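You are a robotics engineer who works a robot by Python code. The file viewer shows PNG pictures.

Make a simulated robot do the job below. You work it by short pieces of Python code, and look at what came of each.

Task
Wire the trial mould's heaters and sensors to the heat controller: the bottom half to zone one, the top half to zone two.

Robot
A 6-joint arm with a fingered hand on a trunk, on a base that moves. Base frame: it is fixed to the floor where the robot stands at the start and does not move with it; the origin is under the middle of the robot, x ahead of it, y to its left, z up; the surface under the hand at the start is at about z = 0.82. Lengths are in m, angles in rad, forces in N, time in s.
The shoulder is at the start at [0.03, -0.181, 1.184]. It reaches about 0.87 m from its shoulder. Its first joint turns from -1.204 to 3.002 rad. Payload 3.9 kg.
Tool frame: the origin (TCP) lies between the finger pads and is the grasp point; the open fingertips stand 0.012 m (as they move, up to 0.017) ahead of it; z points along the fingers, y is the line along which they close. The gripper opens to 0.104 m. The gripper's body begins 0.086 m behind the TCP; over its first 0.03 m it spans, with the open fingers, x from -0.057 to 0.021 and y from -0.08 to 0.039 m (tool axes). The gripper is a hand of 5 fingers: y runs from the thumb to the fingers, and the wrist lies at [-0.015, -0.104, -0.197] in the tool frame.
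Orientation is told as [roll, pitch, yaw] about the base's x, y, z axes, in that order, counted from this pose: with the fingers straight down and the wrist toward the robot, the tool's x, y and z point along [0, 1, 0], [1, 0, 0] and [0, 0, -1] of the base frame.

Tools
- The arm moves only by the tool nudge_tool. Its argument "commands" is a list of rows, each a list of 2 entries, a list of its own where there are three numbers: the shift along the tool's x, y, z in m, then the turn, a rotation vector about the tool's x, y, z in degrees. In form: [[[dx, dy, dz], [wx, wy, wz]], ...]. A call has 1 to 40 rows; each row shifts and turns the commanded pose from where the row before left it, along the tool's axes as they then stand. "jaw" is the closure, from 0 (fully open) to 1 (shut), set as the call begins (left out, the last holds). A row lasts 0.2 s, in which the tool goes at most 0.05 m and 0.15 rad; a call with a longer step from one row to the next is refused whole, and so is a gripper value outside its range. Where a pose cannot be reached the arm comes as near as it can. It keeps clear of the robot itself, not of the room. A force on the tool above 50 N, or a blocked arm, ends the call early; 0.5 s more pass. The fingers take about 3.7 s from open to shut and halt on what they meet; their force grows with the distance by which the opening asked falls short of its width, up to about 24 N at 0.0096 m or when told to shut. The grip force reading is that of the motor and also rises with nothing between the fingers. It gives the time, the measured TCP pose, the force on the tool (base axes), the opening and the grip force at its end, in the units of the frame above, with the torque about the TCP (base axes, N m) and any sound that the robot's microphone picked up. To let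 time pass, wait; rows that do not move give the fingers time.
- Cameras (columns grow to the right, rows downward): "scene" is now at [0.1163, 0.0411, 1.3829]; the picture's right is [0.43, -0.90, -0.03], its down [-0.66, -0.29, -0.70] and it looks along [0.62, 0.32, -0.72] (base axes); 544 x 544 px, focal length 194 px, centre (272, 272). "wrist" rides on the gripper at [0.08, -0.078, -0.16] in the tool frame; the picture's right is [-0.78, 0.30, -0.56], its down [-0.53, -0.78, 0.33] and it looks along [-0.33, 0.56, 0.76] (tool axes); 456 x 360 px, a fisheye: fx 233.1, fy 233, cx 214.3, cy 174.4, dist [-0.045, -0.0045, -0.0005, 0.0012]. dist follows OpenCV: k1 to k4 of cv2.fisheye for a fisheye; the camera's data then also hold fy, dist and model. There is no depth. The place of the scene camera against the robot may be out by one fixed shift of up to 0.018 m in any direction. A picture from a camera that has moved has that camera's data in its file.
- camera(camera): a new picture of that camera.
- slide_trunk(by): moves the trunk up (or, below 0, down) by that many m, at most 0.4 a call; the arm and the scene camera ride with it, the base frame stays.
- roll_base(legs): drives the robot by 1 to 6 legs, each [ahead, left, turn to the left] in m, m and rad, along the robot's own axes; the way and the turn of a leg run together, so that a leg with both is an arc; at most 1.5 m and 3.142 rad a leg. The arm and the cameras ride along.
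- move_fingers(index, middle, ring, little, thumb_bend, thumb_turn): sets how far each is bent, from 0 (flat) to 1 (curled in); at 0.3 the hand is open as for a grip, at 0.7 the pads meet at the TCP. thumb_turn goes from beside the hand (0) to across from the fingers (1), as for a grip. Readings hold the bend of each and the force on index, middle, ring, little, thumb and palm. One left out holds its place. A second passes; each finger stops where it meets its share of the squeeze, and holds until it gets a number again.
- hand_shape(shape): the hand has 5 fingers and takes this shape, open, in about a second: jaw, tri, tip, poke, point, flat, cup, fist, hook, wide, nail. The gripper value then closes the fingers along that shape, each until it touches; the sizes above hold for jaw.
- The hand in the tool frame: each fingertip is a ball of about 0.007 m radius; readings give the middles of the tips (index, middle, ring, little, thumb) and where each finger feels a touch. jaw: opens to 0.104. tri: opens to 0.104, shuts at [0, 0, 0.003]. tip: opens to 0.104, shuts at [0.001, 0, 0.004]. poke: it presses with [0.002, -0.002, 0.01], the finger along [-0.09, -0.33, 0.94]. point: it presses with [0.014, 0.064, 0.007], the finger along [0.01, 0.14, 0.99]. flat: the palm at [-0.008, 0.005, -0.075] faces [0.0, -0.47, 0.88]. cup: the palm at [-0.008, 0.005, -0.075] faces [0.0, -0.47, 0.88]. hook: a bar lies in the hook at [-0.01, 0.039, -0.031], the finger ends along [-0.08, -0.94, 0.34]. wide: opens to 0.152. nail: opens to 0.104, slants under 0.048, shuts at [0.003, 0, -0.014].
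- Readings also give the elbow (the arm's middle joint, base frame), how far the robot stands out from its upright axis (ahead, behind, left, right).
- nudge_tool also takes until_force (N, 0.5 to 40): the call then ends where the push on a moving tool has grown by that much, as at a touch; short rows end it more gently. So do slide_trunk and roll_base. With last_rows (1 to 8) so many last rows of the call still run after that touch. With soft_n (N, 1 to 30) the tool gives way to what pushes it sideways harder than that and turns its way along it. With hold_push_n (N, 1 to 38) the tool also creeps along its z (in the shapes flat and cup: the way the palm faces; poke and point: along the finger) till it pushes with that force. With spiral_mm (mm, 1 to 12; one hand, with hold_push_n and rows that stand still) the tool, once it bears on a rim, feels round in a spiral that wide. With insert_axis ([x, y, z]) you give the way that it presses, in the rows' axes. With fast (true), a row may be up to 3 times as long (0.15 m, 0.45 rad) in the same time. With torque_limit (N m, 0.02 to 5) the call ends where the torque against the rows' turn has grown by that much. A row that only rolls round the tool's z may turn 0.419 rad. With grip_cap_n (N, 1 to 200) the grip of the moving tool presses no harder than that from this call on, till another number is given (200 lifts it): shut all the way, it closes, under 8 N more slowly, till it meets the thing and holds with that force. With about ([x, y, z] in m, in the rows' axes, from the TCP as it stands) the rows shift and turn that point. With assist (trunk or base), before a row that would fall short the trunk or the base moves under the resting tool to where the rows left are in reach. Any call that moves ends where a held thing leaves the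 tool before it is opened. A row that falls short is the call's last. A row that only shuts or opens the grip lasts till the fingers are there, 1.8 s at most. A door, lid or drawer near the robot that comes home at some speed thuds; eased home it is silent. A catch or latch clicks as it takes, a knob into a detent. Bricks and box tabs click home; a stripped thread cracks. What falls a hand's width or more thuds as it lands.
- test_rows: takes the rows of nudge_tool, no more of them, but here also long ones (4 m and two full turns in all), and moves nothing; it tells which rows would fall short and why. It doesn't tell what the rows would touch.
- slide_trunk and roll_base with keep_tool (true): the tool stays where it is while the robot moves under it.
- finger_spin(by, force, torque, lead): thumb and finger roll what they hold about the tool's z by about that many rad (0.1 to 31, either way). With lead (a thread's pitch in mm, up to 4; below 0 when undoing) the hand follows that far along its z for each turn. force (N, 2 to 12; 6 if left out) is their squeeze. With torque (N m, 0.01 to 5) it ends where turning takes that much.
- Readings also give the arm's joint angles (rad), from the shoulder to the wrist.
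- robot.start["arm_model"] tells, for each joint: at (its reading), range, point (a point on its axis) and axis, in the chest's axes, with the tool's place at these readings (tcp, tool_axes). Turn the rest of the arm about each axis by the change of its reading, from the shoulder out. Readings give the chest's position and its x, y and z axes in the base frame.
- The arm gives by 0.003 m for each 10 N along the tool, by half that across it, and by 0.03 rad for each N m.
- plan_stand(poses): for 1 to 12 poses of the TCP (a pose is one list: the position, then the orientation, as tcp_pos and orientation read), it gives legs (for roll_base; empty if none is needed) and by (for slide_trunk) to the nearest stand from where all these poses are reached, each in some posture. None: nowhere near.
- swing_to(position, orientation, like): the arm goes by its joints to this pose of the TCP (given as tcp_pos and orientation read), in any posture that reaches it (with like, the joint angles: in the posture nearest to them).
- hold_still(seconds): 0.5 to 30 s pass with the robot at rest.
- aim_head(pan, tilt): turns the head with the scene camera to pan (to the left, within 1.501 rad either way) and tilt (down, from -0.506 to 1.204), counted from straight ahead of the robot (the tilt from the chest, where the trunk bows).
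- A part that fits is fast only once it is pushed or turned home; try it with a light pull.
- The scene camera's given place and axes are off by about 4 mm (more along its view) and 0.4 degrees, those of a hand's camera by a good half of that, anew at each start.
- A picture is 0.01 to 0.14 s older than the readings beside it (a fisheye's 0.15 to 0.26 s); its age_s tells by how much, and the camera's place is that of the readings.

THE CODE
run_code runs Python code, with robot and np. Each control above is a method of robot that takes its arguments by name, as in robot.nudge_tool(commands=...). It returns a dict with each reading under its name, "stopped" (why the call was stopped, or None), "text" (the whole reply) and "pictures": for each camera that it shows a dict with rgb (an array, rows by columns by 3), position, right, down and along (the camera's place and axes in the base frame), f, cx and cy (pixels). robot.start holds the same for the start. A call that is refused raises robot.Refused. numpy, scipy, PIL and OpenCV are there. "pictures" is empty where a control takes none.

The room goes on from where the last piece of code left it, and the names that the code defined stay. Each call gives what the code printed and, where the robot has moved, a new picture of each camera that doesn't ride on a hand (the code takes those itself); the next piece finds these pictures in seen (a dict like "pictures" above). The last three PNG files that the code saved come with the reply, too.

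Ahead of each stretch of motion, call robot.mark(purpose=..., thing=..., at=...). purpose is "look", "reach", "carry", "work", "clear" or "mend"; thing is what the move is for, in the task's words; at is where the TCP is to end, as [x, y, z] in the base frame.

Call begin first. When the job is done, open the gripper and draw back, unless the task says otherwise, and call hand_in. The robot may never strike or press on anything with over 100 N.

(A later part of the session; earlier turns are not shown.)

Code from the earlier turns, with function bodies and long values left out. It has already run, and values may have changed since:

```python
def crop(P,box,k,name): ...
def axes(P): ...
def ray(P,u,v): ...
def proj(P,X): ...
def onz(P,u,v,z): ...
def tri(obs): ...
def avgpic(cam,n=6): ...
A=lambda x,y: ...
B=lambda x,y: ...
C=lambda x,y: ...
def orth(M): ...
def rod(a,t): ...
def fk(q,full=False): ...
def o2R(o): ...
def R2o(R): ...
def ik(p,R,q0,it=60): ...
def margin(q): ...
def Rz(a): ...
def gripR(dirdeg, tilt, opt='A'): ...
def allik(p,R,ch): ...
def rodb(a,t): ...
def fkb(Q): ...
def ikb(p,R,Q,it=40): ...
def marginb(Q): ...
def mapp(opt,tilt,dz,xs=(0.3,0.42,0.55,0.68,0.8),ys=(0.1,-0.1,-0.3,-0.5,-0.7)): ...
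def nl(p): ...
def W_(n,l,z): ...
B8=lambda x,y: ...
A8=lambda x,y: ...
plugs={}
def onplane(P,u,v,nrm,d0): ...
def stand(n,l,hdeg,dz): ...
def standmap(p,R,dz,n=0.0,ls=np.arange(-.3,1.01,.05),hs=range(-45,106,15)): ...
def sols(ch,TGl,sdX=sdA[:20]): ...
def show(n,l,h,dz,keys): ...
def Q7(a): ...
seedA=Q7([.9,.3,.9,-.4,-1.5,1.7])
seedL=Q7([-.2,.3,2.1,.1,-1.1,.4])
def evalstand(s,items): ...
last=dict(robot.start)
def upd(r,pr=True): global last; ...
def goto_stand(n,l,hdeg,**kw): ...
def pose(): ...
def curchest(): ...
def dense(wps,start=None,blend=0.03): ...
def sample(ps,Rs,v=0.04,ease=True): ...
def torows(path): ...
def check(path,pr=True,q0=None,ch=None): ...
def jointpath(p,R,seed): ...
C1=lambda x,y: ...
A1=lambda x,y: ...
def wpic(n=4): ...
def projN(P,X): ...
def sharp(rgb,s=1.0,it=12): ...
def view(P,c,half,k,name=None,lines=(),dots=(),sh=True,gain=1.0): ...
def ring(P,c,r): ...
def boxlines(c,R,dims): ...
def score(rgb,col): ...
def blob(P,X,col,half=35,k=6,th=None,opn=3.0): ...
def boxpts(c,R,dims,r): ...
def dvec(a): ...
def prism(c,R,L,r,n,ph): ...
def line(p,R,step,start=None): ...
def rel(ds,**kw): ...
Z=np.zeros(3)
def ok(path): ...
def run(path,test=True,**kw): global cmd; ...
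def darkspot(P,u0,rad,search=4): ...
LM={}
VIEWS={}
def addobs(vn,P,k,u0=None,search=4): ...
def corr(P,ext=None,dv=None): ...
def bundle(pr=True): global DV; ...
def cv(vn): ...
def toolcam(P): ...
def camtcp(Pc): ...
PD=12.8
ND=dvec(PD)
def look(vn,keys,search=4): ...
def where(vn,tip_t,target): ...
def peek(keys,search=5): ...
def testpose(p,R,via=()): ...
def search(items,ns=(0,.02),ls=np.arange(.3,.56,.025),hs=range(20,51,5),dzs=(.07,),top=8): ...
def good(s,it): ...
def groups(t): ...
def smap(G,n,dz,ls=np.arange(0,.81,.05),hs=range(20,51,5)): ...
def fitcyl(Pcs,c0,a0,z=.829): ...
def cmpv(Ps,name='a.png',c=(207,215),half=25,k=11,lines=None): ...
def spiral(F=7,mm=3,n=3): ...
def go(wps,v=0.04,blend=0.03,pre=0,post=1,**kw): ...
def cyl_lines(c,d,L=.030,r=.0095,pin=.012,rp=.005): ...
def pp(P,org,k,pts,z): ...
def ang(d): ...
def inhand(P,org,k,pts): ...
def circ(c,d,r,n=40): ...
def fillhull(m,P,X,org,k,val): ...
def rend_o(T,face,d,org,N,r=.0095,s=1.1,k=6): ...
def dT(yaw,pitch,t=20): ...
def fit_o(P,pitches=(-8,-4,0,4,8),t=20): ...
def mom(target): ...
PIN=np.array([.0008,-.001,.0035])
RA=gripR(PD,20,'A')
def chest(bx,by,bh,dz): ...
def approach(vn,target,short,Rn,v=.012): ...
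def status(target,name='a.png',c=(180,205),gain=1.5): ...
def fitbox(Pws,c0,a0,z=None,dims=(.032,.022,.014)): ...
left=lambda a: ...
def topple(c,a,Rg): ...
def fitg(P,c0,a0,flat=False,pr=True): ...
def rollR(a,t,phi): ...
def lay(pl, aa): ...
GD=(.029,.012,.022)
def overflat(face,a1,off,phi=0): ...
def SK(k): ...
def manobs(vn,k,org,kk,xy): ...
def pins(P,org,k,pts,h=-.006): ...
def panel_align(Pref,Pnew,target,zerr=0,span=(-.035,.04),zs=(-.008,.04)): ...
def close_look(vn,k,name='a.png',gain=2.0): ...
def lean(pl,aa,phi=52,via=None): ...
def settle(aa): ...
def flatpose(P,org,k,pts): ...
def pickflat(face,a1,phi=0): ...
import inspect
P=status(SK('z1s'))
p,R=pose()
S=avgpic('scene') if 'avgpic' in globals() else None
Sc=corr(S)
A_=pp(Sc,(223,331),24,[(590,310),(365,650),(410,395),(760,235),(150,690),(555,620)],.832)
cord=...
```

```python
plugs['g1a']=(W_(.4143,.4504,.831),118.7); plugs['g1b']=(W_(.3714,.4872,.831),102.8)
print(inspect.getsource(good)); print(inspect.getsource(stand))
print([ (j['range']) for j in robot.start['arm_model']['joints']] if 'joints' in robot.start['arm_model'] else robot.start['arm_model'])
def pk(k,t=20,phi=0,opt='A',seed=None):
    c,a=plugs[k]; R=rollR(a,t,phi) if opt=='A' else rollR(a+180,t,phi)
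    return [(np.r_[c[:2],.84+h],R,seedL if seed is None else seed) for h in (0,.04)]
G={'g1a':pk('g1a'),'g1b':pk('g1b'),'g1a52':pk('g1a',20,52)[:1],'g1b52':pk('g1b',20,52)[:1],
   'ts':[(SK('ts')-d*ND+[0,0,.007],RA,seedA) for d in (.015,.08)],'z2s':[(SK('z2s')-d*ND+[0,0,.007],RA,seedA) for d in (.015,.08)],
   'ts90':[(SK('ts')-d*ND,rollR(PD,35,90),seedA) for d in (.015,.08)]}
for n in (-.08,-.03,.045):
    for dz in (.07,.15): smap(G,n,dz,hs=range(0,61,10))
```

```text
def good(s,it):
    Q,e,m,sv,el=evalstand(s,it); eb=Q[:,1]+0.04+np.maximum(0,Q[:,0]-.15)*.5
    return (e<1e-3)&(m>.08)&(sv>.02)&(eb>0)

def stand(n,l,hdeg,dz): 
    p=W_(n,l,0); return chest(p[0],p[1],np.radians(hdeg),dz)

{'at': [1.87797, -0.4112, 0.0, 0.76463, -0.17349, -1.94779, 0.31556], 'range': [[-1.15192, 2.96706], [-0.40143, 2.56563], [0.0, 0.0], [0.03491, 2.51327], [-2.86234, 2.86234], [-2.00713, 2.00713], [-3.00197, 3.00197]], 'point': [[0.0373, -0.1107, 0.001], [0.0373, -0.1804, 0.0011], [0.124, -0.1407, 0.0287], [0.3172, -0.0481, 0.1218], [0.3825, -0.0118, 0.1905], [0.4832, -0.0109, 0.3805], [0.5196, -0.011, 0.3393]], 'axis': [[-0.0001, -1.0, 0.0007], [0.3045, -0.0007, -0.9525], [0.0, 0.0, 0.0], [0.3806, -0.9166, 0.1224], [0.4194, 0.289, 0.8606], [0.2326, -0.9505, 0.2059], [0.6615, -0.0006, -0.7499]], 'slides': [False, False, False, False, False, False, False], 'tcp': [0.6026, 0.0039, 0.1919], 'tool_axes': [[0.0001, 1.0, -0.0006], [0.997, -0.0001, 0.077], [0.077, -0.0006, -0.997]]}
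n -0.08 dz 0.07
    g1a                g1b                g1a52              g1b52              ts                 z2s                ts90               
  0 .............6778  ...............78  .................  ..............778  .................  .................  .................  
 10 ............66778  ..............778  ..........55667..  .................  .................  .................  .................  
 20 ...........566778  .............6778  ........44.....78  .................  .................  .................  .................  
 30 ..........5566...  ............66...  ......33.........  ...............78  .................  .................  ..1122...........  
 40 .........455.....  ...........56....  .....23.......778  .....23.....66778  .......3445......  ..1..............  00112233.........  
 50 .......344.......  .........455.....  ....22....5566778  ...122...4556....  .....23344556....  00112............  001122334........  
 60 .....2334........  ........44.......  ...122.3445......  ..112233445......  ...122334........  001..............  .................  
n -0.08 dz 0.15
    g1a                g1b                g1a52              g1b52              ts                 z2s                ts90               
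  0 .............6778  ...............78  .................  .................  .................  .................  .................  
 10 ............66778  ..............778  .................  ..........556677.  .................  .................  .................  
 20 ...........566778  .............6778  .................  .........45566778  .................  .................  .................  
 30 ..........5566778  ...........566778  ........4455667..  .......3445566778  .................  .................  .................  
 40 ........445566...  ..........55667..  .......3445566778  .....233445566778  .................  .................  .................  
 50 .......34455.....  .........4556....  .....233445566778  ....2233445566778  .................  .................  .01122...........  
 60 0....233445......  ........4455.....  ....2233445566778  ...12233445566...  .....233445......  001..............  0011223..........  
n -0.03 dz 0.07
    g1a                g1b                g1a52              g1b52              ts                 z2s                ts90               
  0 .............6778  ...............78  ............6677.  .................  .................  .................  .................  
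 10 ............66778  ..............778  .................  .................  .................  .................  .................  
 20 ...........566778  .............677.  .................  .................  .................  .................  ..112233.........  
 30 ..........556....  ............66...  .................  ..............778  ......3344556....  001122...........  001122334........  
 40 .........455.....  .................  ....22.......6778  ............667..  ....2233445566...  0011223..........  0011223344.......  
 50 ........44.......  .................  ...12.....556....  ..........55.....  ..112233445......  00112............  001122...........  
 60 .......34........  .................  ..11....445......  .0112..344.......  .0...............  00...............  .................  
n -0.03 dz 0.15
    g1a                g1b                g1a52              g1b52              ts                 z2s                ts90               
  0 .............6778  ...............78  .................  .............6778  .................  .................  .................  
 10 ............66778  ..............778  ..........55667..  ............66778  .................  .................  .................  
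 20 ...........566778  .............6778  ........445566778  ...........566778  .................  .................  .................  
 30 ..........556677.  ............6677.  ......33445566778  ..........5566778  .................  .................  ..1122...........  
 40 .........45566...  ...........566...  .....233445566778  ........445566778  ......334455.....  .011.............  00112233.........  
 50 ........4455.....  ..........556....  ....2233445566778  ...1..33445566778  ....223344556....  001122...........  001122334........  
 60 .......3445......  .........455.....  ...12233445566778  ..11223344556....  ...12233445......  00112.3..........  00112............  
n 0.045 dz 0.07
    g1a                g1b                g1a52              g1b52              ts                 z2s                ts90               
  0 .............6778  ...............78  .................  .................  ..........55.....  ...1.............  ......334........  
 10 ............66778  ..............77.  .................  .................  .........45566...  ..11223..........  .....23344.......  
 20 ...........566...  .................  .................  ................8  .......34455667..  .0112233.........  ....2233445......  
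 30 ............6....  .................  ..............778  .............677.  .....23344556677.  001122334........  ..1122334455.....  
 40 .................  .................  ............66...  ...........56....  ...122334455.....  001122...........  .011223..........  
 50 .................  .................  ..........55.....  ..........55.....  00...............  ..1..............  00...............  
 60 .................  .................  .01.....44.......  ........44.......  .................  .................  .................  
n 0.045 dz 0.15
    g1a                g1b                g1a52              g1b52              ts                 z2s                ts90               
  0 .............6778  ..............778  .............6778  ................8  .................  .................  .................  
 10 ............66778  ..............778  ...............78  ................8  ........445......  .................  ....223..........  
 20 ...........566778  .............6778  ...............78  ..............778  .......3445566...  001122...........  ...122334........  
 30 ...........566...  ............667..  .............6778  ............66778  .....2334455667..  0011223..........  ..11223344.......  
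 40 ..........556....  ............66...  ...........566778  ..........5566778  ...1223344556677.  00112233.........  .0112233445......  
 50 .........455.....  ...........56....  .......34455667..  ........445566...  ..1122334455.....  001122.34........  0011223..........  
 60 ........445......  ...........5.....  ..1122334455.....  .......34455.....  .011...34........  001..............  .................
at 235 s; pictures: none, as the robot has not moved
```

```python
def pk2(c,a,phi,z): R=rollR(a,20,phi); return (np.r_[c[:2],z]-R@PIN,R,seedL)
ca,cb=plugs['g1a'][0],plugs['g1b'][0]
items=[pk2(ca,118.7,0,.838),pk2(ca,118.7,0,.875),pk2(cb,102.8,0,.838),pk2(cb,102.8,0,.875)]+G['ts']
o=search(items,ns=(-.04,-.03,-.02,-.01,0),ls=np.arange(.5,.68,.02),hs=range(28,52,3),dzs=(.11,.13,.15),top=15)
def legclear(n,l,h):
    d=Rz(-np.radians(h))@(W_(.36,.577,0)-W_(n,l,0)); return d[:2]
for x in o[:15]: print(x[1],legclear(*x[1][:3]))
print(legclear(.049,.432,41))
```

```text
1.66 (-0.04, 0.5, 49, 0.15) m 0.33 sv 0.059 eb 0.09
1.58 (-0.04, 0.52, 49, 0.15) m 0.32 sv 0.056 eb 0.18
1.56 (-0.03, 0.52, 46, 0.15) m 0.31 sv 0.060 eb 0.10
1.50 (-0.03, 0.54, 46, 0.15) m 0.30 sv 0.056 eb 0.18
1.50 (-0.03, 0.52, 49, 0.15) m 0.30 sv 0.063 eb 0.15
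1.47 (-0.02, 0.54, 43, 0.15) m 0.29 sv 0.060 eb 0.11
1.47 (-0.02, 0.52, 46, 0.15) m 0.30 sv 0.068 eb 0.07
1.47 (-0.01, 0.56, 37, 0.15) m 0.29 sv 0.052 eb 0.08
1.46 (-0.04, 0.54, 49, 0.15) m 0.31 sv 0.051 eb 0.26
1.45 (-0.03, 0.56, 46, 0.15) m 0.29 sv 0.051 eb 0.28
1.45 (-0.03, 0.54, 49, 0.15) m 0.29 sv 0.059 eb 0.24
1.44 (-0.04, 0.52, 46, 0.15) m 0.33 sv 0.050 eb 0.12
1.43 (-0.03, 0.54, 43, 0.15) m 0.31 sv 0.050 eb 0.13
1.42 (-0.02, 0.56, 43, 0.15) m 0.28 sv 0.055 eb 0.20
1.41 (-0.02, 0.52, 49, 0.15) m 0.28 sv 0.069 eb 0.12
(-0.04, 0.5, 49, 0.15) [ 0.3704 -0.1696]
(-0.04, 0.52, 49, 0.15) [ 0.3587 -0.1859]
(-0.03, 0.52, 46, 0.15) [ 0.3595 -0.1615]
(-0.03, 0.54, 46, 0.15) [ 0.3488 -0.1783]
(-0.03, 0.52, 49, 0.15) [ 0.3506 -0.1801]
(-0.02, 0.54, 43, 0.15) [ 0.349  -0.1549]
(-0.02, 0.52, 46, 0.15) [ 0.3511 -0.1561]
(-0.01, 0.56, 37, 0.15) [ 0.3461 -0.1319]
(-0.04, 0.54, 49, 0.15) [ 0.3471 -0.2022]
(-0.03, 0.56, 46, 0.15) [ 0.3381 -0.1952]
(-0.03, 0.54, 49, 0.15) [ 0.339  -0.1964]
(-0.04, 0.52, 46, 0.15) [ 0.368  -0.1668]
(-0.03, 0.54, 43, 0.15) [ 0.3577 -0.1598]
(-0.02, 0.56, 43, 0.15) [ 0.3391 -0.1723]
(-0.02, 0.52, 49, 0.15) [ 0.3425 -0.1743]
[ 0.3428 -0.015 ]
at 235 s; pictures: none, as the robot has not moved
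```

```python
ST=(-.03,.54,46,.15)
for (n_,l_,a_) in [(.45,.45,105),(.47,.44,90),(.49,.43,75),(.44,.45,115)]:
    it=[pk2(W_(n_,l_,0),a_,ph,.836) for ph in (0,24,52)]
    Q,e,m,sv,el=evalstand(ST,it); print(n_,l_,a_,e.round(4),m.round(2),sv.round(3),(Q[:,1]+0.04+np.maximum(0,Q[:,0]-.15)*.5).round(2),np.round([nl(x) for x in el],2).tolist())
cp1,cR1=stand(*ST); cp0,cR0=curchest()
ph,Rh,_=pk2(ca,118.7,0,.90)
p_pre=cp0+cR0@cR1.T@(ph-cp1); R_pre=cR0@cR1.T@Rh
print(nl(p_pre),ang(R_pre[:,0]),nl(cp0),nl(cp1))
p,R=pose()
wps=[(p-.016*ND+[0,0,.042],R),(W_(.63,.04,.925),gripR(PD+15,20)),(W_(.56,.20,.925),gripR(65,20)),(p_pre,R_pre)]
path=sample(*dense(wps,blend=.02),v=.045); check(path); print(ok(path))
```

```text
0.45 0.45 105 [0. 0. 0.] [0.58 0.67 0.32] [0.118 0.106 0.094] [0.5  0.62 0.58] [[0.08, 0.22, 1.05], [0.15, 0.22, 1.06], [0.23, 0.29, 1.06]]
0.47 0.44 90 [0. 0. 0.] [0.62 0.68 0.44] [0.124 0.108 0.093] [0.42 0.61 0.65] [[0.07, 0.24, 1.04], [0.15, 0.23, 1.06], [0.23, 0.26, 1.07]]
0.49 0.43 75 [0. 0. 0.] [0.69 0.71 0.57] [0.123 0.111 0.093] [0.35 0.59 0.71] [[0.08, 0.27, 1.03], [0.15, 0.23, 1.06], [0.22, 0.24, 1.08]]
0.44 0.45 115 [0. 0. 0.] [0.56 0.67 0.25] [0.112 0.104 0.094] [0.58 0.63 0.56] [[0.09, 0.2, 1.07], [0.16, 0.22, 1.06], [0.23, 0.3, 1.06]]
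[0.487  0.302  0.8999] 113.56206032274392 [0.0265 0.4148 1.3362] [-0.0541  0.5216  1.3378]
[ 0.691 -0.048  0.871] [ 0.14  0.78  1.02  0.05 -1.16  2.04] e0.0001 m0.85 elb [0.3  0.1  1.11] wr [0.61 0.06 1.05]
[ 0.686 -0.047  0.884] [ 0.09  0.81  1.11  0.09 -1.2   2.06] e0.0000 m0.80 elb [0.3  0.08 1.11] wr [0.6  0.06 1.06]
[ 0.674 -0.045  0.912] [-0.04  0.91  1.29  0.19 -1.29  2.12] e0.0001 m0.72 elb [0.28 0.05 1.13] wr [0.59 0.06 1.09]
[ 0.654 -0.006  0.919] [-0.22  0.98  1.52  0.23 -1.32  2.2 ] e0.0000 m0.69 elb [0.26 0.02 1.15] wr [0.56 0.09 1.1 ]
[0.634 0.033 0.924] [-0.36  1.03  1.71  0.24 -1.32  2.26] e0.0001 m0.69 elb [0.24 0.01 1.16] wr [0.53 0.12 1.1 ]
[0.617 0.069 0.925] [-0.46  1.06  1.83  0.21 -1.28  2.27] e0.0001 m0.69 elb [ 0.23 -0.    1.18] wr [0.5  0.14 1.11]
[0.603 0.103 0.925] [-0.52  1.05  1.92  0.15 -1.24  2.24] e0.0001 m0.59 elb [ 0.23 -0.01  1.18] wr [0.48 0.15 1.11]
[0.588 0.137 0.925] [-0.55  1.01  1.99  0.1  -1.21  2.15] e0.0002 m0.52 elb [ 0.21 -0.01  1.17] wr [0.46 0.17 1.11]
[0.573 0.171 0.925] [-0.55  0.94  2.05  0.04 -1.18  2.02] e0.0002 m0.46 elb [0.2  0.   1.15] wr [0.44 0.19 1.11]
[0.558 0.202 0.924] [-0.54  0.86  2.1   0.01 -1.15  1.86] e0.0001 m0.41 elb [0.18 0.01 1.13] wr [0.43 0.2  1.1 ]
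[0.546 0.219 0.92 ] [-0.58  0.87  2.12  0.01 -1.05  1.78] e0.0000 m0.39 elb [0.18 0.01 1.14] wr [0.42 0.2  1.1 ]
[0.535 0.236 0.916] [-0.62  0.87  2.14  0.03 -0.96  1.68] e0.0000 m0.38 elb [0.17 0.   1.14] wr [0.41 0.2  1.1 ]
[0.523 0.252 0.912] [-0.63  0.86  2.15  0.06 -0.88  1.55] e0.0001 m0.36 elb [0.16 0.   1.14] wr [0.4  0.2  1.09]
[0.511 0.269 0.908] [-0.64  0.84  2.16  0.13 -0.82  1.38] e0.0001 m0.35 elb [0.16 0.   1.14] wr [0.4  0.2  1.09]
[0.499 0.285 0.904] [-0.63  0.81  2.17  0.22 -0.78  1.19] e0.0001 m0.34 elb [0.16 0.01 1.13] wr [0.4  0.2  1.08]
[0.491 0.297 0.901] [-0.61  0.79  2.18  0.3  -0.77  1.04] e0.0000 m0.33 elb [0.15 0.01 1.13] wr [0.4  0.2  1.08]
[0.487 0.302 0.9  ] [-0.6   0.78  2.19  0.34 -0.76  0.98] e0.0000 m0.33 elb [0.15 0.02 1.12] wr [0.4  0.2  1.08]
rows 16 worst e 0.0002 margin 0.33 maxdq 0.23 end q [-0.6   0.78  2.19  0.34 -0.76  0.98]
True
at 235 s; pictures: scene
```

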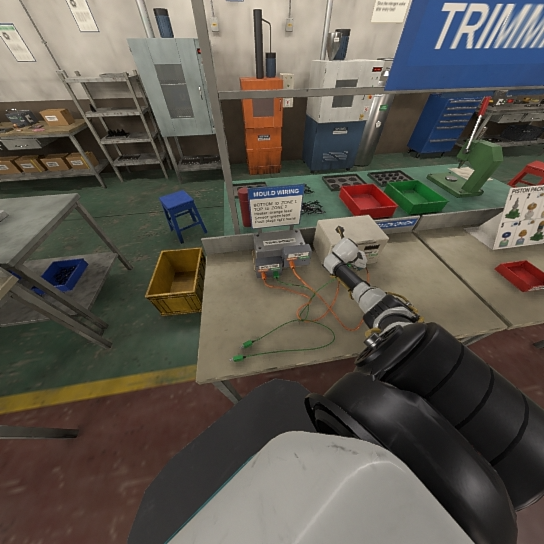

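```python
ph,Rh,_=pk2(ca,118.7,0,.872)
p_pre=cp0+cR0@cR1.T@(ph-cp1); R_pre=cR0@cR1.T@Rh
wps[-1]=(p_pre,R_pre); wps[2]=(W_(.555,.19,.915),gripR(65,20))
robot.mark(purpose='reach',thing='first plug of the second green sensor lead',at=np.r_[ca[:2],.84].tolist())
go(wps,v=.045,blend=.02,post=0)
goto_stand(*ST[:3])
print(last['stopped'],nl(pose()[0]))
W70=wpic(); Pc=corr(W70)
c1,a1=fitg(Pc,ca,118.7); fitg(Pc,ca,118.7,True)
c2,a2=fitg(Pc,cb,102.8); fitg(Pc,cb,102.8,True)
view(Pc,(190,190),80,6,'a.png',dots=[c1,c2],gain=1.4)
```

```text
rows 16 worst e 0.0001 margin 0.40 maxdq 0.23 end q [-0.56  0.66  2.11  0.36 -0.76  0.83]
t 239.6 stop None tcp nl [0.4867 0.3021 0.8689] ori [0.349, -0.002, 0.409] F(nlz) [ 0.4 -0.1  0.4] w 0.0343 gf 0.0
 err mm [-0.3  0.  -3. ] deg [-0.19 -0.25 -0.16] q [-0.559, 0.653, 0.0, 2.11, 0.353, -0.759, 0.831] ff [0.0, 0.0, 0.1, 0.1, 0.1, 0.1] 
t 241.5 stop None tcp nl [0.4147 0.4524 0.8706] ori [0.348, 0.001, 0.495] F(nlz) [ 0.1 -0.1  0.2] w 0.0343 gf 0.1
stand [-0.0271  0.5443  0.    ] 45.89391938997894
None [0.4147 0.4524 0.8706]
fit [0.4069 0.4483 0.831 ] 85.73198405374102 rms 2.83
fit [0.4092 0.4479 0.826 ] 78.13769919691431 rms 3.62
fit [0.3689 0.4917 0.831 ] 106.53788400501946 rms 0.38
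fit [0.3701 0.4929 0.826 ] 104.19936577797792 rms 1.91
a.png origin 110 110 k 6
at 241 s; pictures: scene, a.png
```

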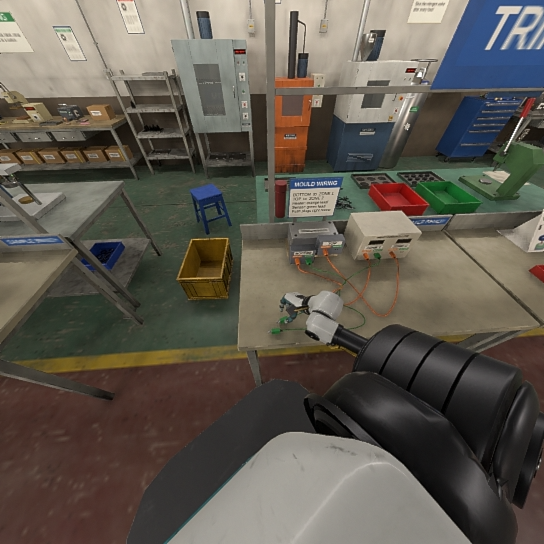

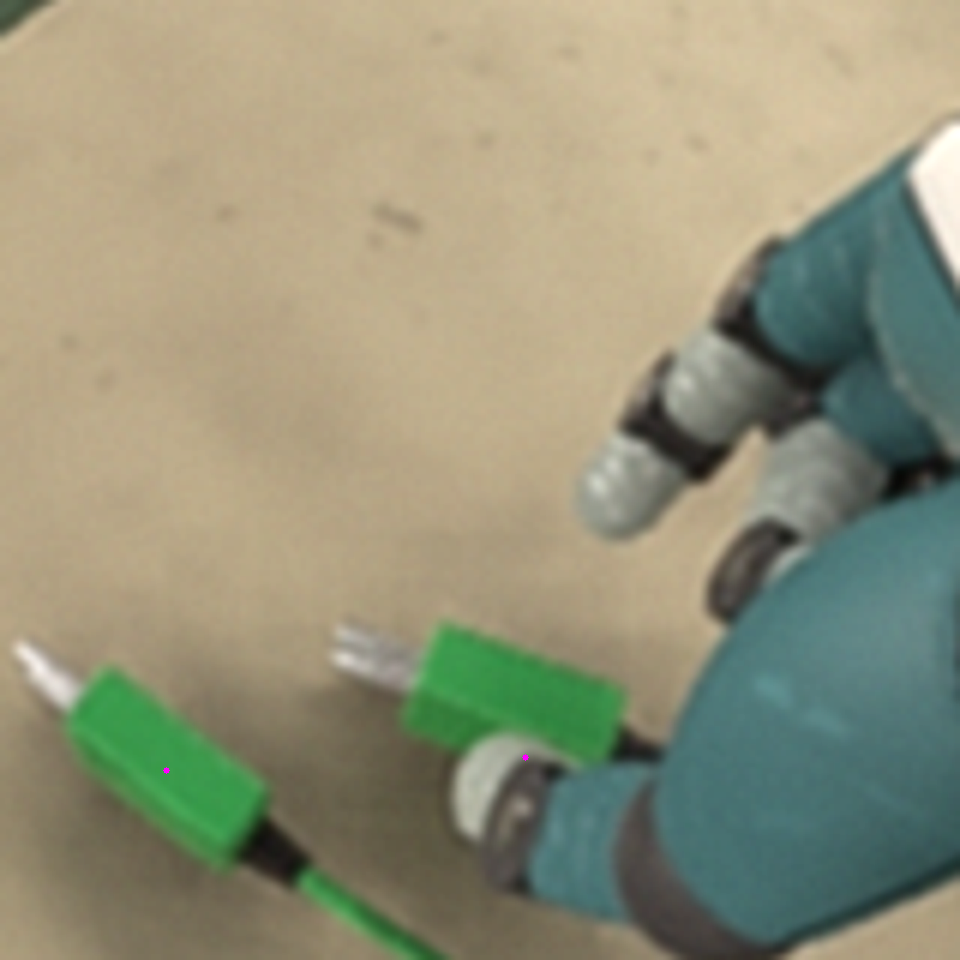

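```python
B_=pp(Pc,(110,110),6,[(448,622),(628,692),(600,762),(421,690)],.8425)
print(np.round([nl(b) for b in B_],4),ang(B_[0]-B_[1]),ang(B_[3]-B_[2]),np.linalg.norm(B_[0]-B_[1]),np.linalg.norm(B_[0]-B_[3]))
c1=np.r_[np.mean(B_,0)[:2],.831]; a1=(ang(B_[0]-B_[1])+ang(B_[3]-B_[2]))/2; print(nl(c1),a1)
plugs['g1b']=(c2,a2)
view(Pc,(165,228),55,9,'a.png',lines=boxlines(c1,Rz(np.radians(a1)),GD)+boxlines(c2,Rz(np.radians(a2)),GD),gain=1.4)
print(nl(camtcp(Pc)[0]),nl(pose()[0]))
S=avgpic('scene'); view(S,(355,265),70,7,'b.png',gain=1.2)
```

```text
[[0.4137 0.4706 0.8425]
 [0.4221 0.4414 0.8425]
 [0.4096 0.4387 0.8425]
 [0.4019 0.4674 0.8425]] 119.39819985750343 118.44905574151947 0.03042764764980026 0.012252657767508987
[0.4118 0.4545 0.831 ] 118.92362779951145
a.png origin 110 173 k 9
[0.4149 0.4524 0.8702] [0.4147 0.4524 0.8706]
b.png origin 285 195 k 7
at 241 s; pictures: a.png, b.png
```

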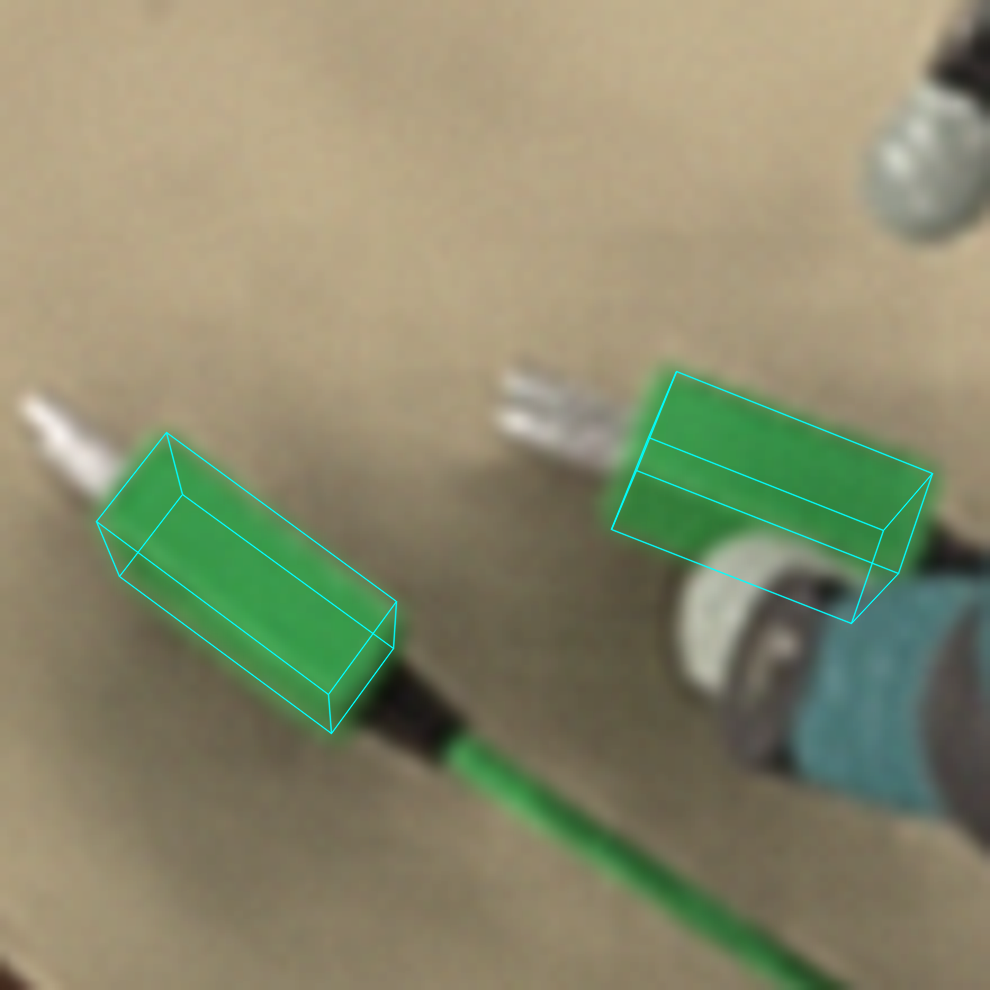

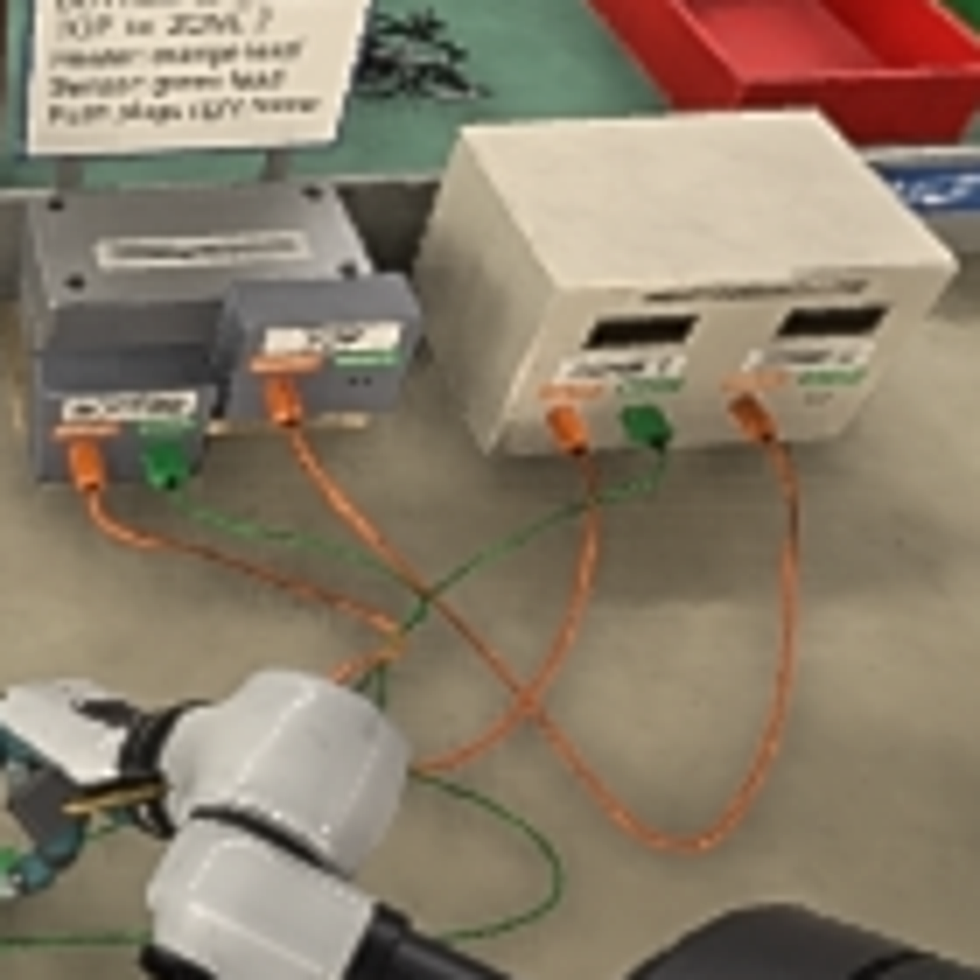

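```python
def pickedge(c,a):
    Rg=rollR(a,20,0); pg=np.r_[(c-.001*dvec(a))[:2],.8378]-Rg@PIN
    robot.mark(purpose='reach',thing='green sensor plug',at=pg.tolist())
    go([(pg+[0,0,.02],Rg),(pg,Rg)],v=.012,blend=.008,post=1,jaw=.77)
    P=wpic(); e=(camtcp(corr(P))[0]+pose()[0])/2-pg; print(np.round(nl(e)*1000,1))
    r=rel([-e*.7,Z,Z,Z],jaw=1.0); print(last['touch'],last['fingertips'])
    P=wpic(); view(corr(P),(195,210),50,10,'b.png',gain=1.4); return P
W71=pickedge(c1,a1)
```

```text
rows 4 worst e 0.0001 margin 0.41 maxdq 0.05 end q [-0.52  0.56  2.02  0.38 -0.73  0.7 ]
t 242.6 stop None tcp nl [0.4137 0.4495 0.8405] ori [0.351, -0.002, 0.506] F(nlz) [-0.5 -0.6 -0.2] w 0.0199 gf 0.0
 err mm [ 0.1 -2.5 -0.3] deg [ 0.14 -0.08  0.07] q [-0.525, 0.567, 0.0, 2.025, 0.375, -0.721, 0.707] ff [0.0, 0.0, 0.0, 0.0, 0.0, 0.0] 
[ 0.8 -2.2 -0.7]
t 243.9 stop None tcp nl [0.414  0.4525 0.8412] ori [0.349, 0.0, 0.507] F(nlz) [-0.8 -0.4  0.1] w 0.0051 gf 23.9
 err mm [0.9 1.4 0.2] deg [-0.14  0.08  0.06] q [-0.524, 0.56, 0.0, 2.03, 0.372, -0.73, 0.707] ff [23.3, 0.0, 0.1, 0.1, 23.3, 0.0] meanF [-0.  -0.1  0.3]
[[0.0013, 0.0058, 0.0033], None, None, None, [-0.0003, -0.0077, 0.0026]] [[0.0014, 0.0108, 0.0039], [-0.008, -0.0036, -0.0513], [-0.0249, -0.0072, -0.0599], [-0.0361, -0.0065, -0.0662], [0.0003, -0.0105, 0.0026]]
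b.png origin 145 160 k 10
at 244 s; pictures: scene, b.png
```

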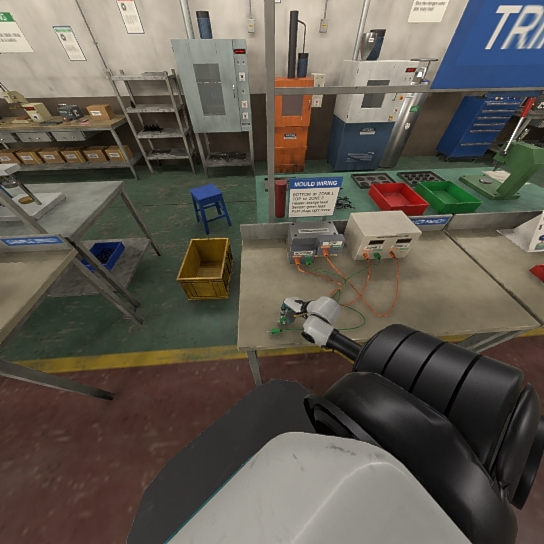

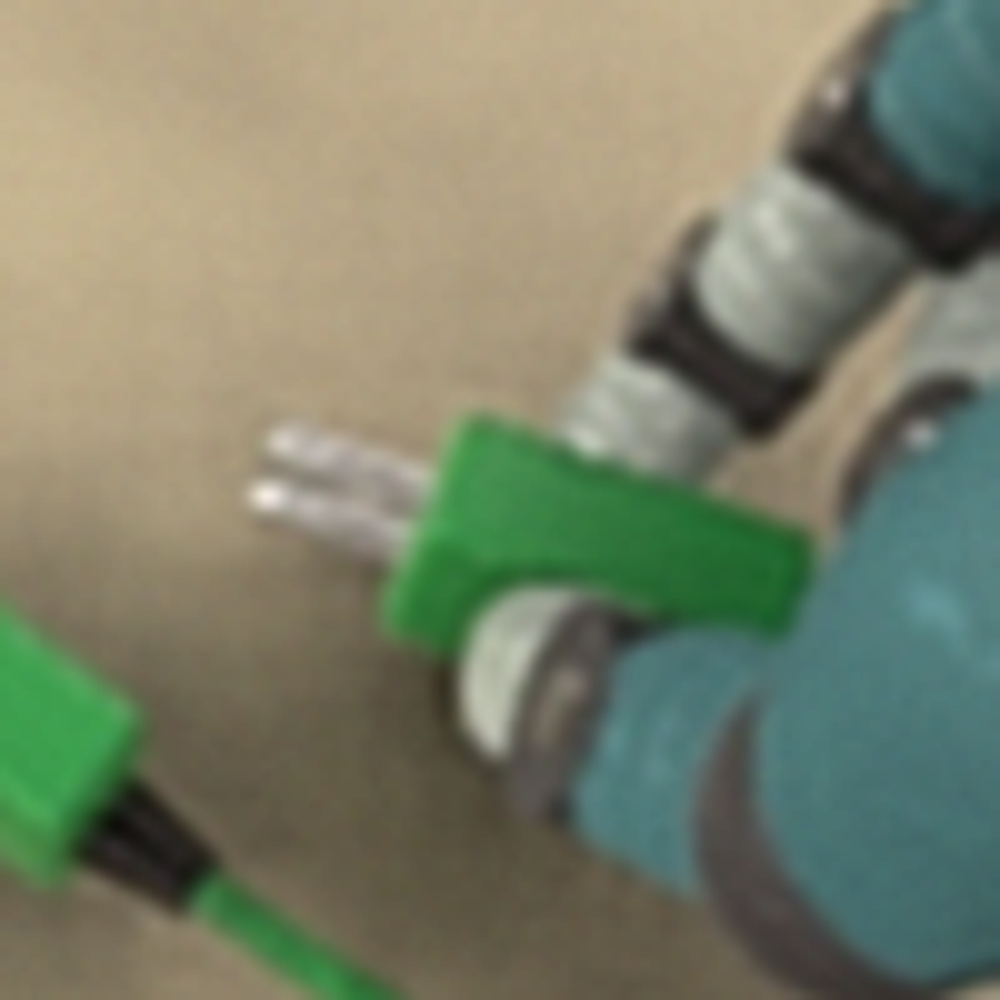

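```python
pl=W_(.46,.445,0); aa=105
robot.mark(purpose='work',thing='lay the green sensor plug flat so its pins lie side by side',at=np.r_[pl[:2],.838].tolist())
r=lean(pl,aa,52); print(last['touch'])
P=wpic(); view(corr(P),(195,210),50,10,'a.png',gain=1.4)
```

```text
rows 9 worst e 0.0001 margin 0.31 maxdq 0.15 end q [ 0.19  0.55  1.41  0.89 -1.7   0.73]
t 246.8 stop None tcp nl [0.4622 0.4435 0.8421] ori [0.346, 0.907, 0.261] F(nlz) [ 0.1 -0.6 -0.5] w 0.005 gf 24.2
 err mm [-0.4  0.2  0.5] deg [-0.11 -0.04  0.09] q [0.175, 0.564, 0.0, 1.433, 0.904, -1.698, 0.744] ff [23.1, 0.1, 0.0, 0.0, 23.0, 0.1] 
t 248.6 stop stopped in row 6: the force on the tool changed by as much as was asked; the commanded pose now lies on the row's line, as far along as the tool got tcp nl [0.4645 0.4427 0.8378] ori [0.346, 0.907, 0.261] F(nlz) [-0.2 -0.4  0.8] w 0.0052 gf 23.9
 err mm [ 1.8 -0.6  4.2] deg [-0.11 -0.04  0.09] q [0.183, 0.553, 0.0, 1.405, 0.89, -1.689, 0.726] ff [23.3, 0.0, 0.0, 0.1, 24.0, 0.0] 
 !! stopped in row 6: the force on the tool changed by as much as was asked; the commanded pose now lies on the row's line, as far along as the tool got
[[0.0011, 0.0061, 0.0036], None, None, None, [0.0005, -0.0072, 0.002]]
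a.png origin 145 160 k 10
at 249 s; pictures: scene, a.png
```

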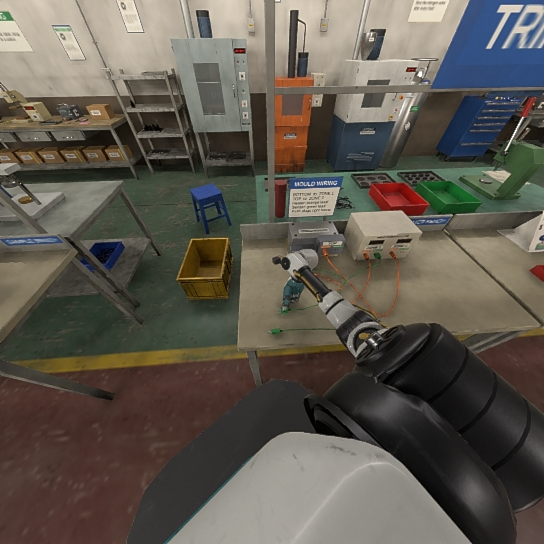

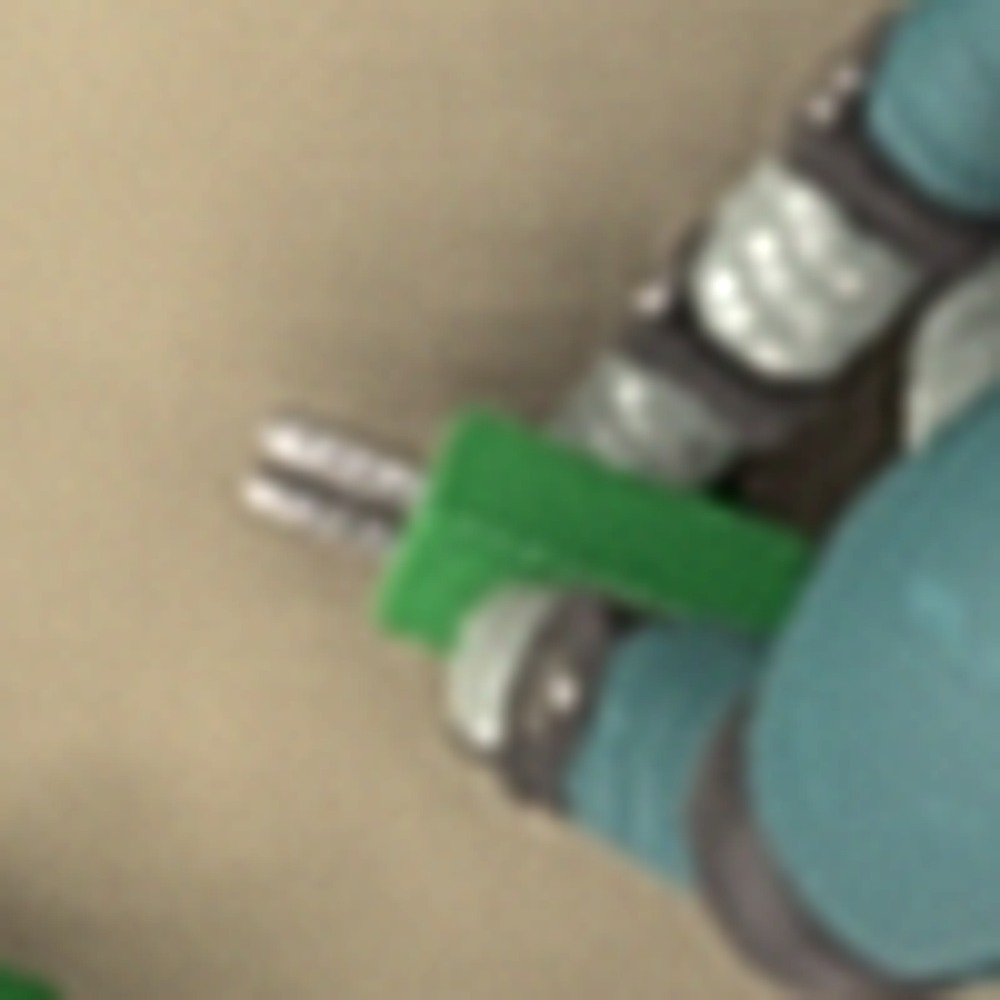

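```python
pc_=settle(aa); print(last['touch'])
W72=wpic(); view(corr(W72),(195,210),50,10,'a.png',gain=1.4)
```

```text
t 250.3 stop None tcp nl [0.4631 0.4432 0.8422] ori [0.348, 0.906, 0.263] F(nlz) [-0.6  0.9  6.2] w 0.0207 gf 0.1
 err mm [-1.4  0.5  0.9] deg [ 0.07 -0.06  0.02] q [0.178, 0.562, 0.0, 1.424, 0.902, -1.695, 0.737] ff [6.2, 0.0, 0.0, 0.0, 0.0, 0.1] 
t 252.3 stop None tcp nl [0.4714 0.4419 0.84  ] ori [0.355, 0.419, 0.262] F(nlz) [-0.6 -0.4  4.2] w 0.0216 gf 0.0
 err mm [-2.2 -1.1  1.9] deg [ 0.31  0.02 -0.13] q [-0.157, 0.618, 0.0, 1.803, 0.674, -1.23, 0.845] ff [4.9, 0.0, 0.1, 0.0, 0.1, 0.1] 
[[-0.0063, 0.0197, 0.0109], None, None, None, None]
a.png origin 145 160 k 10
at 252 s; pictures: scene, a.png
```

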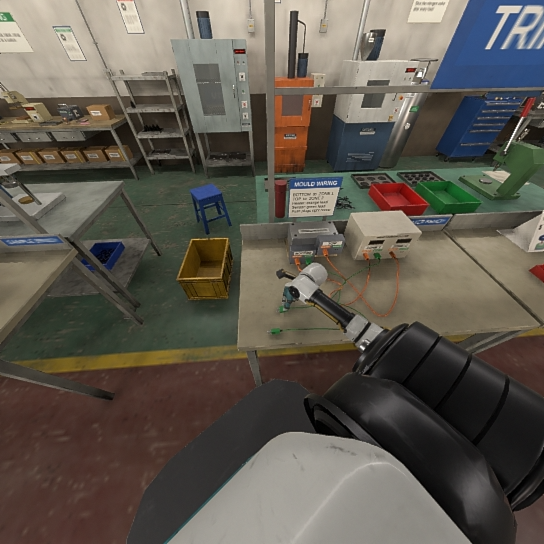

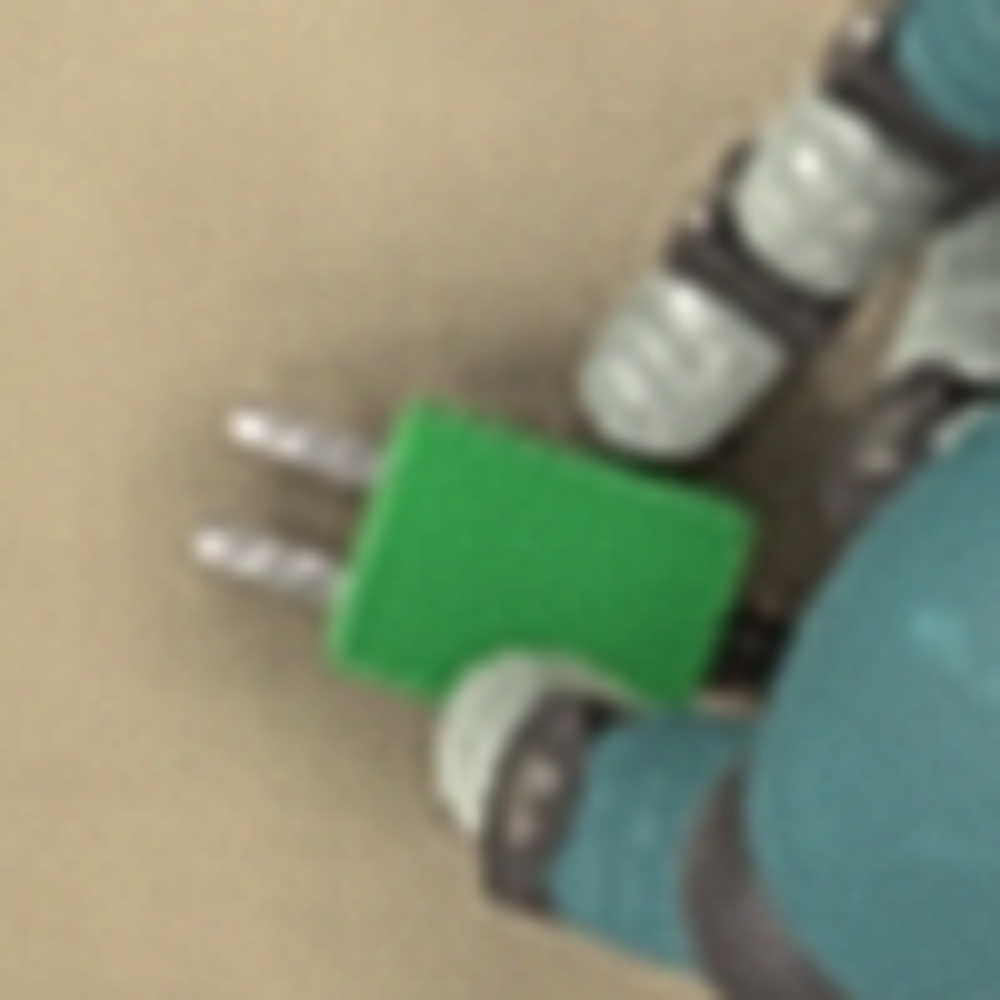

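```python
face,a1=flatpose(corr(W72),(145,160),10,[(415,395),(757,515),(328,662)])
W73=pickflat(face,a1)
```

```text
L 0.031105955126245356 W 0.024192702179999297 108.52105922258554 [0.4635 0.4623 0.832 ]
t 254.6 stop None tcp nl [0.4675 0.4411 0.8447] ori [0.349, 0.0, 0.321] F(nlz) [-1.  -0.2 -0.4] w 0.0384 gf 0.1
 err mm [ 0.9  1.5 -3.3] deg [-0.   -0.   -0.13] q [-0.407, 0.56, 0.0, 1.93, 0.281, -0.78, 0.89] ff [0.0, 0.0, 0.1, 0.0, 0.0, 0.0] 
t 255.6 stop None tcp nl [0.4671 0.4385 0.8343] ori [0.349, 0.0, 0.321] F(nlz) [-0.5 -0.3  2.2] w 0.0381 gf 0.1
 err mm [ 0.5 -1.1  2.3] deg [-0.   -0.   -0.13] q [-0.4, 0.538, 0.0, 1.89, 0.281, -0.75, 0.862] ff [1.2, 0.1, 0.0, 0.1, 1.1, 0.1] 
t 256.9 stop None tcp nl [0.4673 0.4403 0.8325] ori [0.349, 0.001, 0.321] F(nlz) [-0.8 -0.   2.4] w 0.0207 gf 24.1
 err mm [ 1.   1.1 -1. ] deg [-0.    0.06  0.  ] q [-0.398, 0.532, 0.0, 1.892, 0.281, -0.756, 0.86] ff [19.3, 0.0, 0.0, 0.0, 21.5, 0.0] meanF [-0.4 -0.2  3. ]
[[0.0007, 0.0077, 0.0036], None, None, None, [0.0004, -0.0156, 0.0037]] [[0.0015, 0.0133, 0.0041], [-0.0091, -0.004, -0.049], [-0.0252, -0.0076, -0.0576], [-0.0365, -0.0078, -0.0642], [0.0008, -0.0195, 0.004]]
b.png origin 145 160 k 10
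at 257 s; pictures: scene, b.png
```

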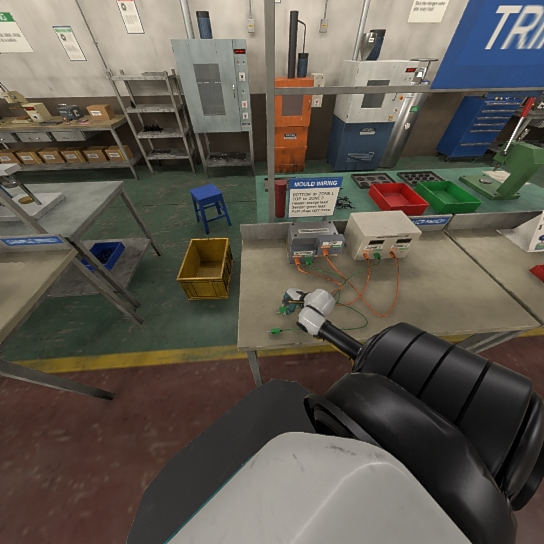

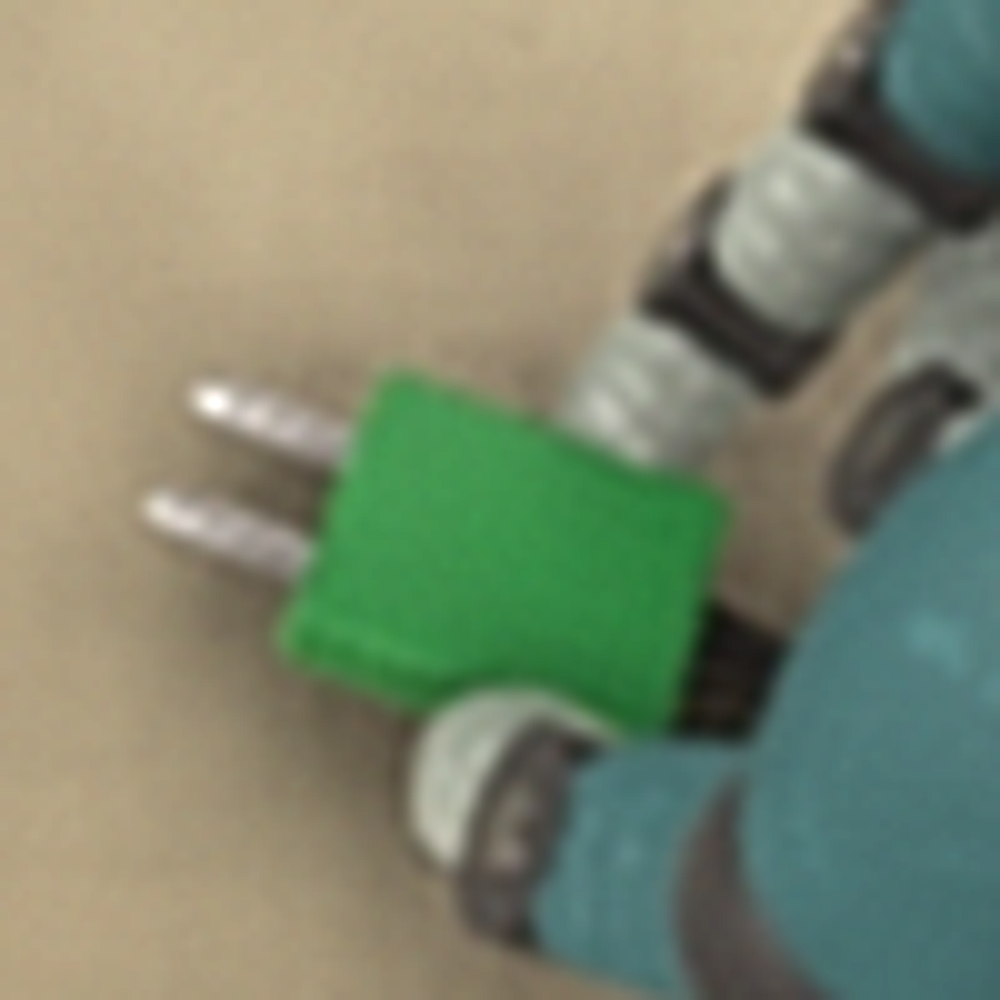

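```python
p,R=pose(); tgt=SK('ts')-.08*ND+W_(0,-.003,.007)
robot.mark(purpose='carry',thing='green sensor plug to the mould top half sensor socket',at=(SK('ts')-.02*ND+[0,0,.007]).tolist())
wps=[(p+W_(.008,-.005,.04),R),(W_(.545,.35,.91),gripR(70,20)),(W_(.59,.21,.918),gripR(PD+12,20)),(tgt-.02*ND,RA),(tgt,RA)]
path=sample(*dense(wps,blend=.02),v=.035); check(path)
go(wps,v=.035,blend=.02,post=2)
print(last['touch'])
W74=wpic(8); VIEWS['W74']=W74
view(corr(W74),(160,190),75,7,'a.png',dots=[LM['ts1'],LM['ts2']],gain=1.5)
```

```text
[0.467 0.44  0.832] [-0.38  0.52  1.88  0.28 -0.76  0.85] e0.0001 m0.63 elb [0.1  0.21 1.06] wr [0.37 0.35 1.01]
[0.469 0.439 0.842] [-0.39  0.55  1.91  0.29 -0.78  0.87] e0.0000 m0.61 elb [0.1  0.2  1.07] wr [0.37 0.35 1.02]
[0.474 0.436 0.866] [-0.41  0.63  1.97  0.31 -0.81  0.94] e0.0000 m0.55 elb [0.11 0.18 1.08] wr [0.38 0.35 1.05]
[0.488 0.42  0.879] [-0.42  0.68  1.98  0.24 -0.84  1.13] e0.0000 m0.54 elb [0.12 0.17 1.09] wr [0.38 0.34 1.06]
[0.502 0.403 0.887] [-0.42  0.71  1.97  0.16 -0.88  1.3 ] e0.0000 m0.55 elb [0.13 0.17 1.09] wr [0.39 0.34 1.07]
[0.516 0.386 0.894] [-0.41  0.73  1.95  0.11 -0.95  1.45] e0.0000 m0.56 elb [0.13 0.17 1.1 ] wr [0.39 0.34 1.07]
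[0.53  0.368 0.902] [-0.38  0.75  1.94  0.08 -1.02  1.58] e0.0000 m0.58 elb [0.14 0.17 1.1 ] wr [0.4  0.34 1.08]
[0.544 0.351 0.909] [-0.35  0.76  1.92  0.06 -1.11  1.68] e0.0000 m0.60 elb [0.15 0.17 1.1 ] wr [0.41 0.34 1.09]
[0.552 0.327 0.911] [-0.34  0.79  1.89  0.05 -1.17  1.8 ] e0.0000 m0.63 elb [0.16 0.17 1.11] wr [0.42 0.33 1.09]
[0.56  0.303 0.913] [-0.32  0.81  1.85  0.05 -1.23  1.9 ] e0.0000 m0.66 elb [0.17 0.17 1.11] wr [0.43 0.33 1.09]
[0.568 0.279 0.914] [-0.3   0.82  1.81  0.06 -1.3   2.  ] e0.0000 m0.70 elb [0.17 0.17 1.11] wr [0.44 0.32 1.09]
[0.576 0.255 0.915] [-0.26  0.83  1.76  0.08 -1.36  2.07] e0.0000 m0.65 elb [0.18 0.17 1.11] wr [0.46 0.31 1.1 ]
[0.583 0.231 0.917] [-0.21  0.84  1.69  0.09 -1.42  2.14] e0.0000 m0.59 elb [0.19 0.17 1.11] wr [0.47 0.31 1.1 ]
[0.592 0.206 0.917] [-0.15  0.84  1.61  0.1  -1.47  2.18] e0.0000 m0.54 elb [0.2  0.18 1.11] wr [0.49 0.29 1.1 ]
[0.609 0.177 0.913] [-0.03  0.81  1.45  0.09 -1.48  2.19] e0.0001 m0.53 elb [0.22 0.2  1.11] wr [0.52 0.28 1.09]
[0.627 0.163 0.911] [ 0.08  0.78  1.3   0.06 -1.46  2.16] e0.0000 m0.54 elb [0.24 0.22 1.11] wr [0.55 0.27 1.09]
[0.637 0.163 0.911] [ 0.13  0.76  1.24  0.03 -1.44  2.13] e0.0000 m0.56 elb [0.25 0.23 1.1 ] wr [0.56 0.27 1.09]
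rows 16 worst e 0.0001 margin 0.53 maxdq 0.19 end q [ 0.13  0.76  1.24  0.03 -1.44  2.13]
rows 18 worst e 0.0001 margin 0.53 maxdq 0.19 end q [ 0.13  0.76  1.24  0.03 -1.44  2.13]
t 261.6 stop None tcp nl [0.637  0.1627 0.9102] ori [0.354, -0.003, -1.344] F(nlz) [ 0.2 -1.   0.2] w 0.0198 gf 10.6
 err mm [ 0.1 -0.5 -0.9] deg [-0.17 -0.28  0.19] q [0.096, 0.782, 0.0, 1.283, 0.049, -1.449, 2.149] ff [10.0, 0.0, 0.0, 0.0, 10.1, 0.0] meanF [ 0.   0.1 -0.1]
[[0.0001, 0.0102, 0.0042], None, None, None, [0.0013, -0.0149, 0.0027]]
a.png origin 85 115 k 7
at 262 s; pictures: scene, a.png
```

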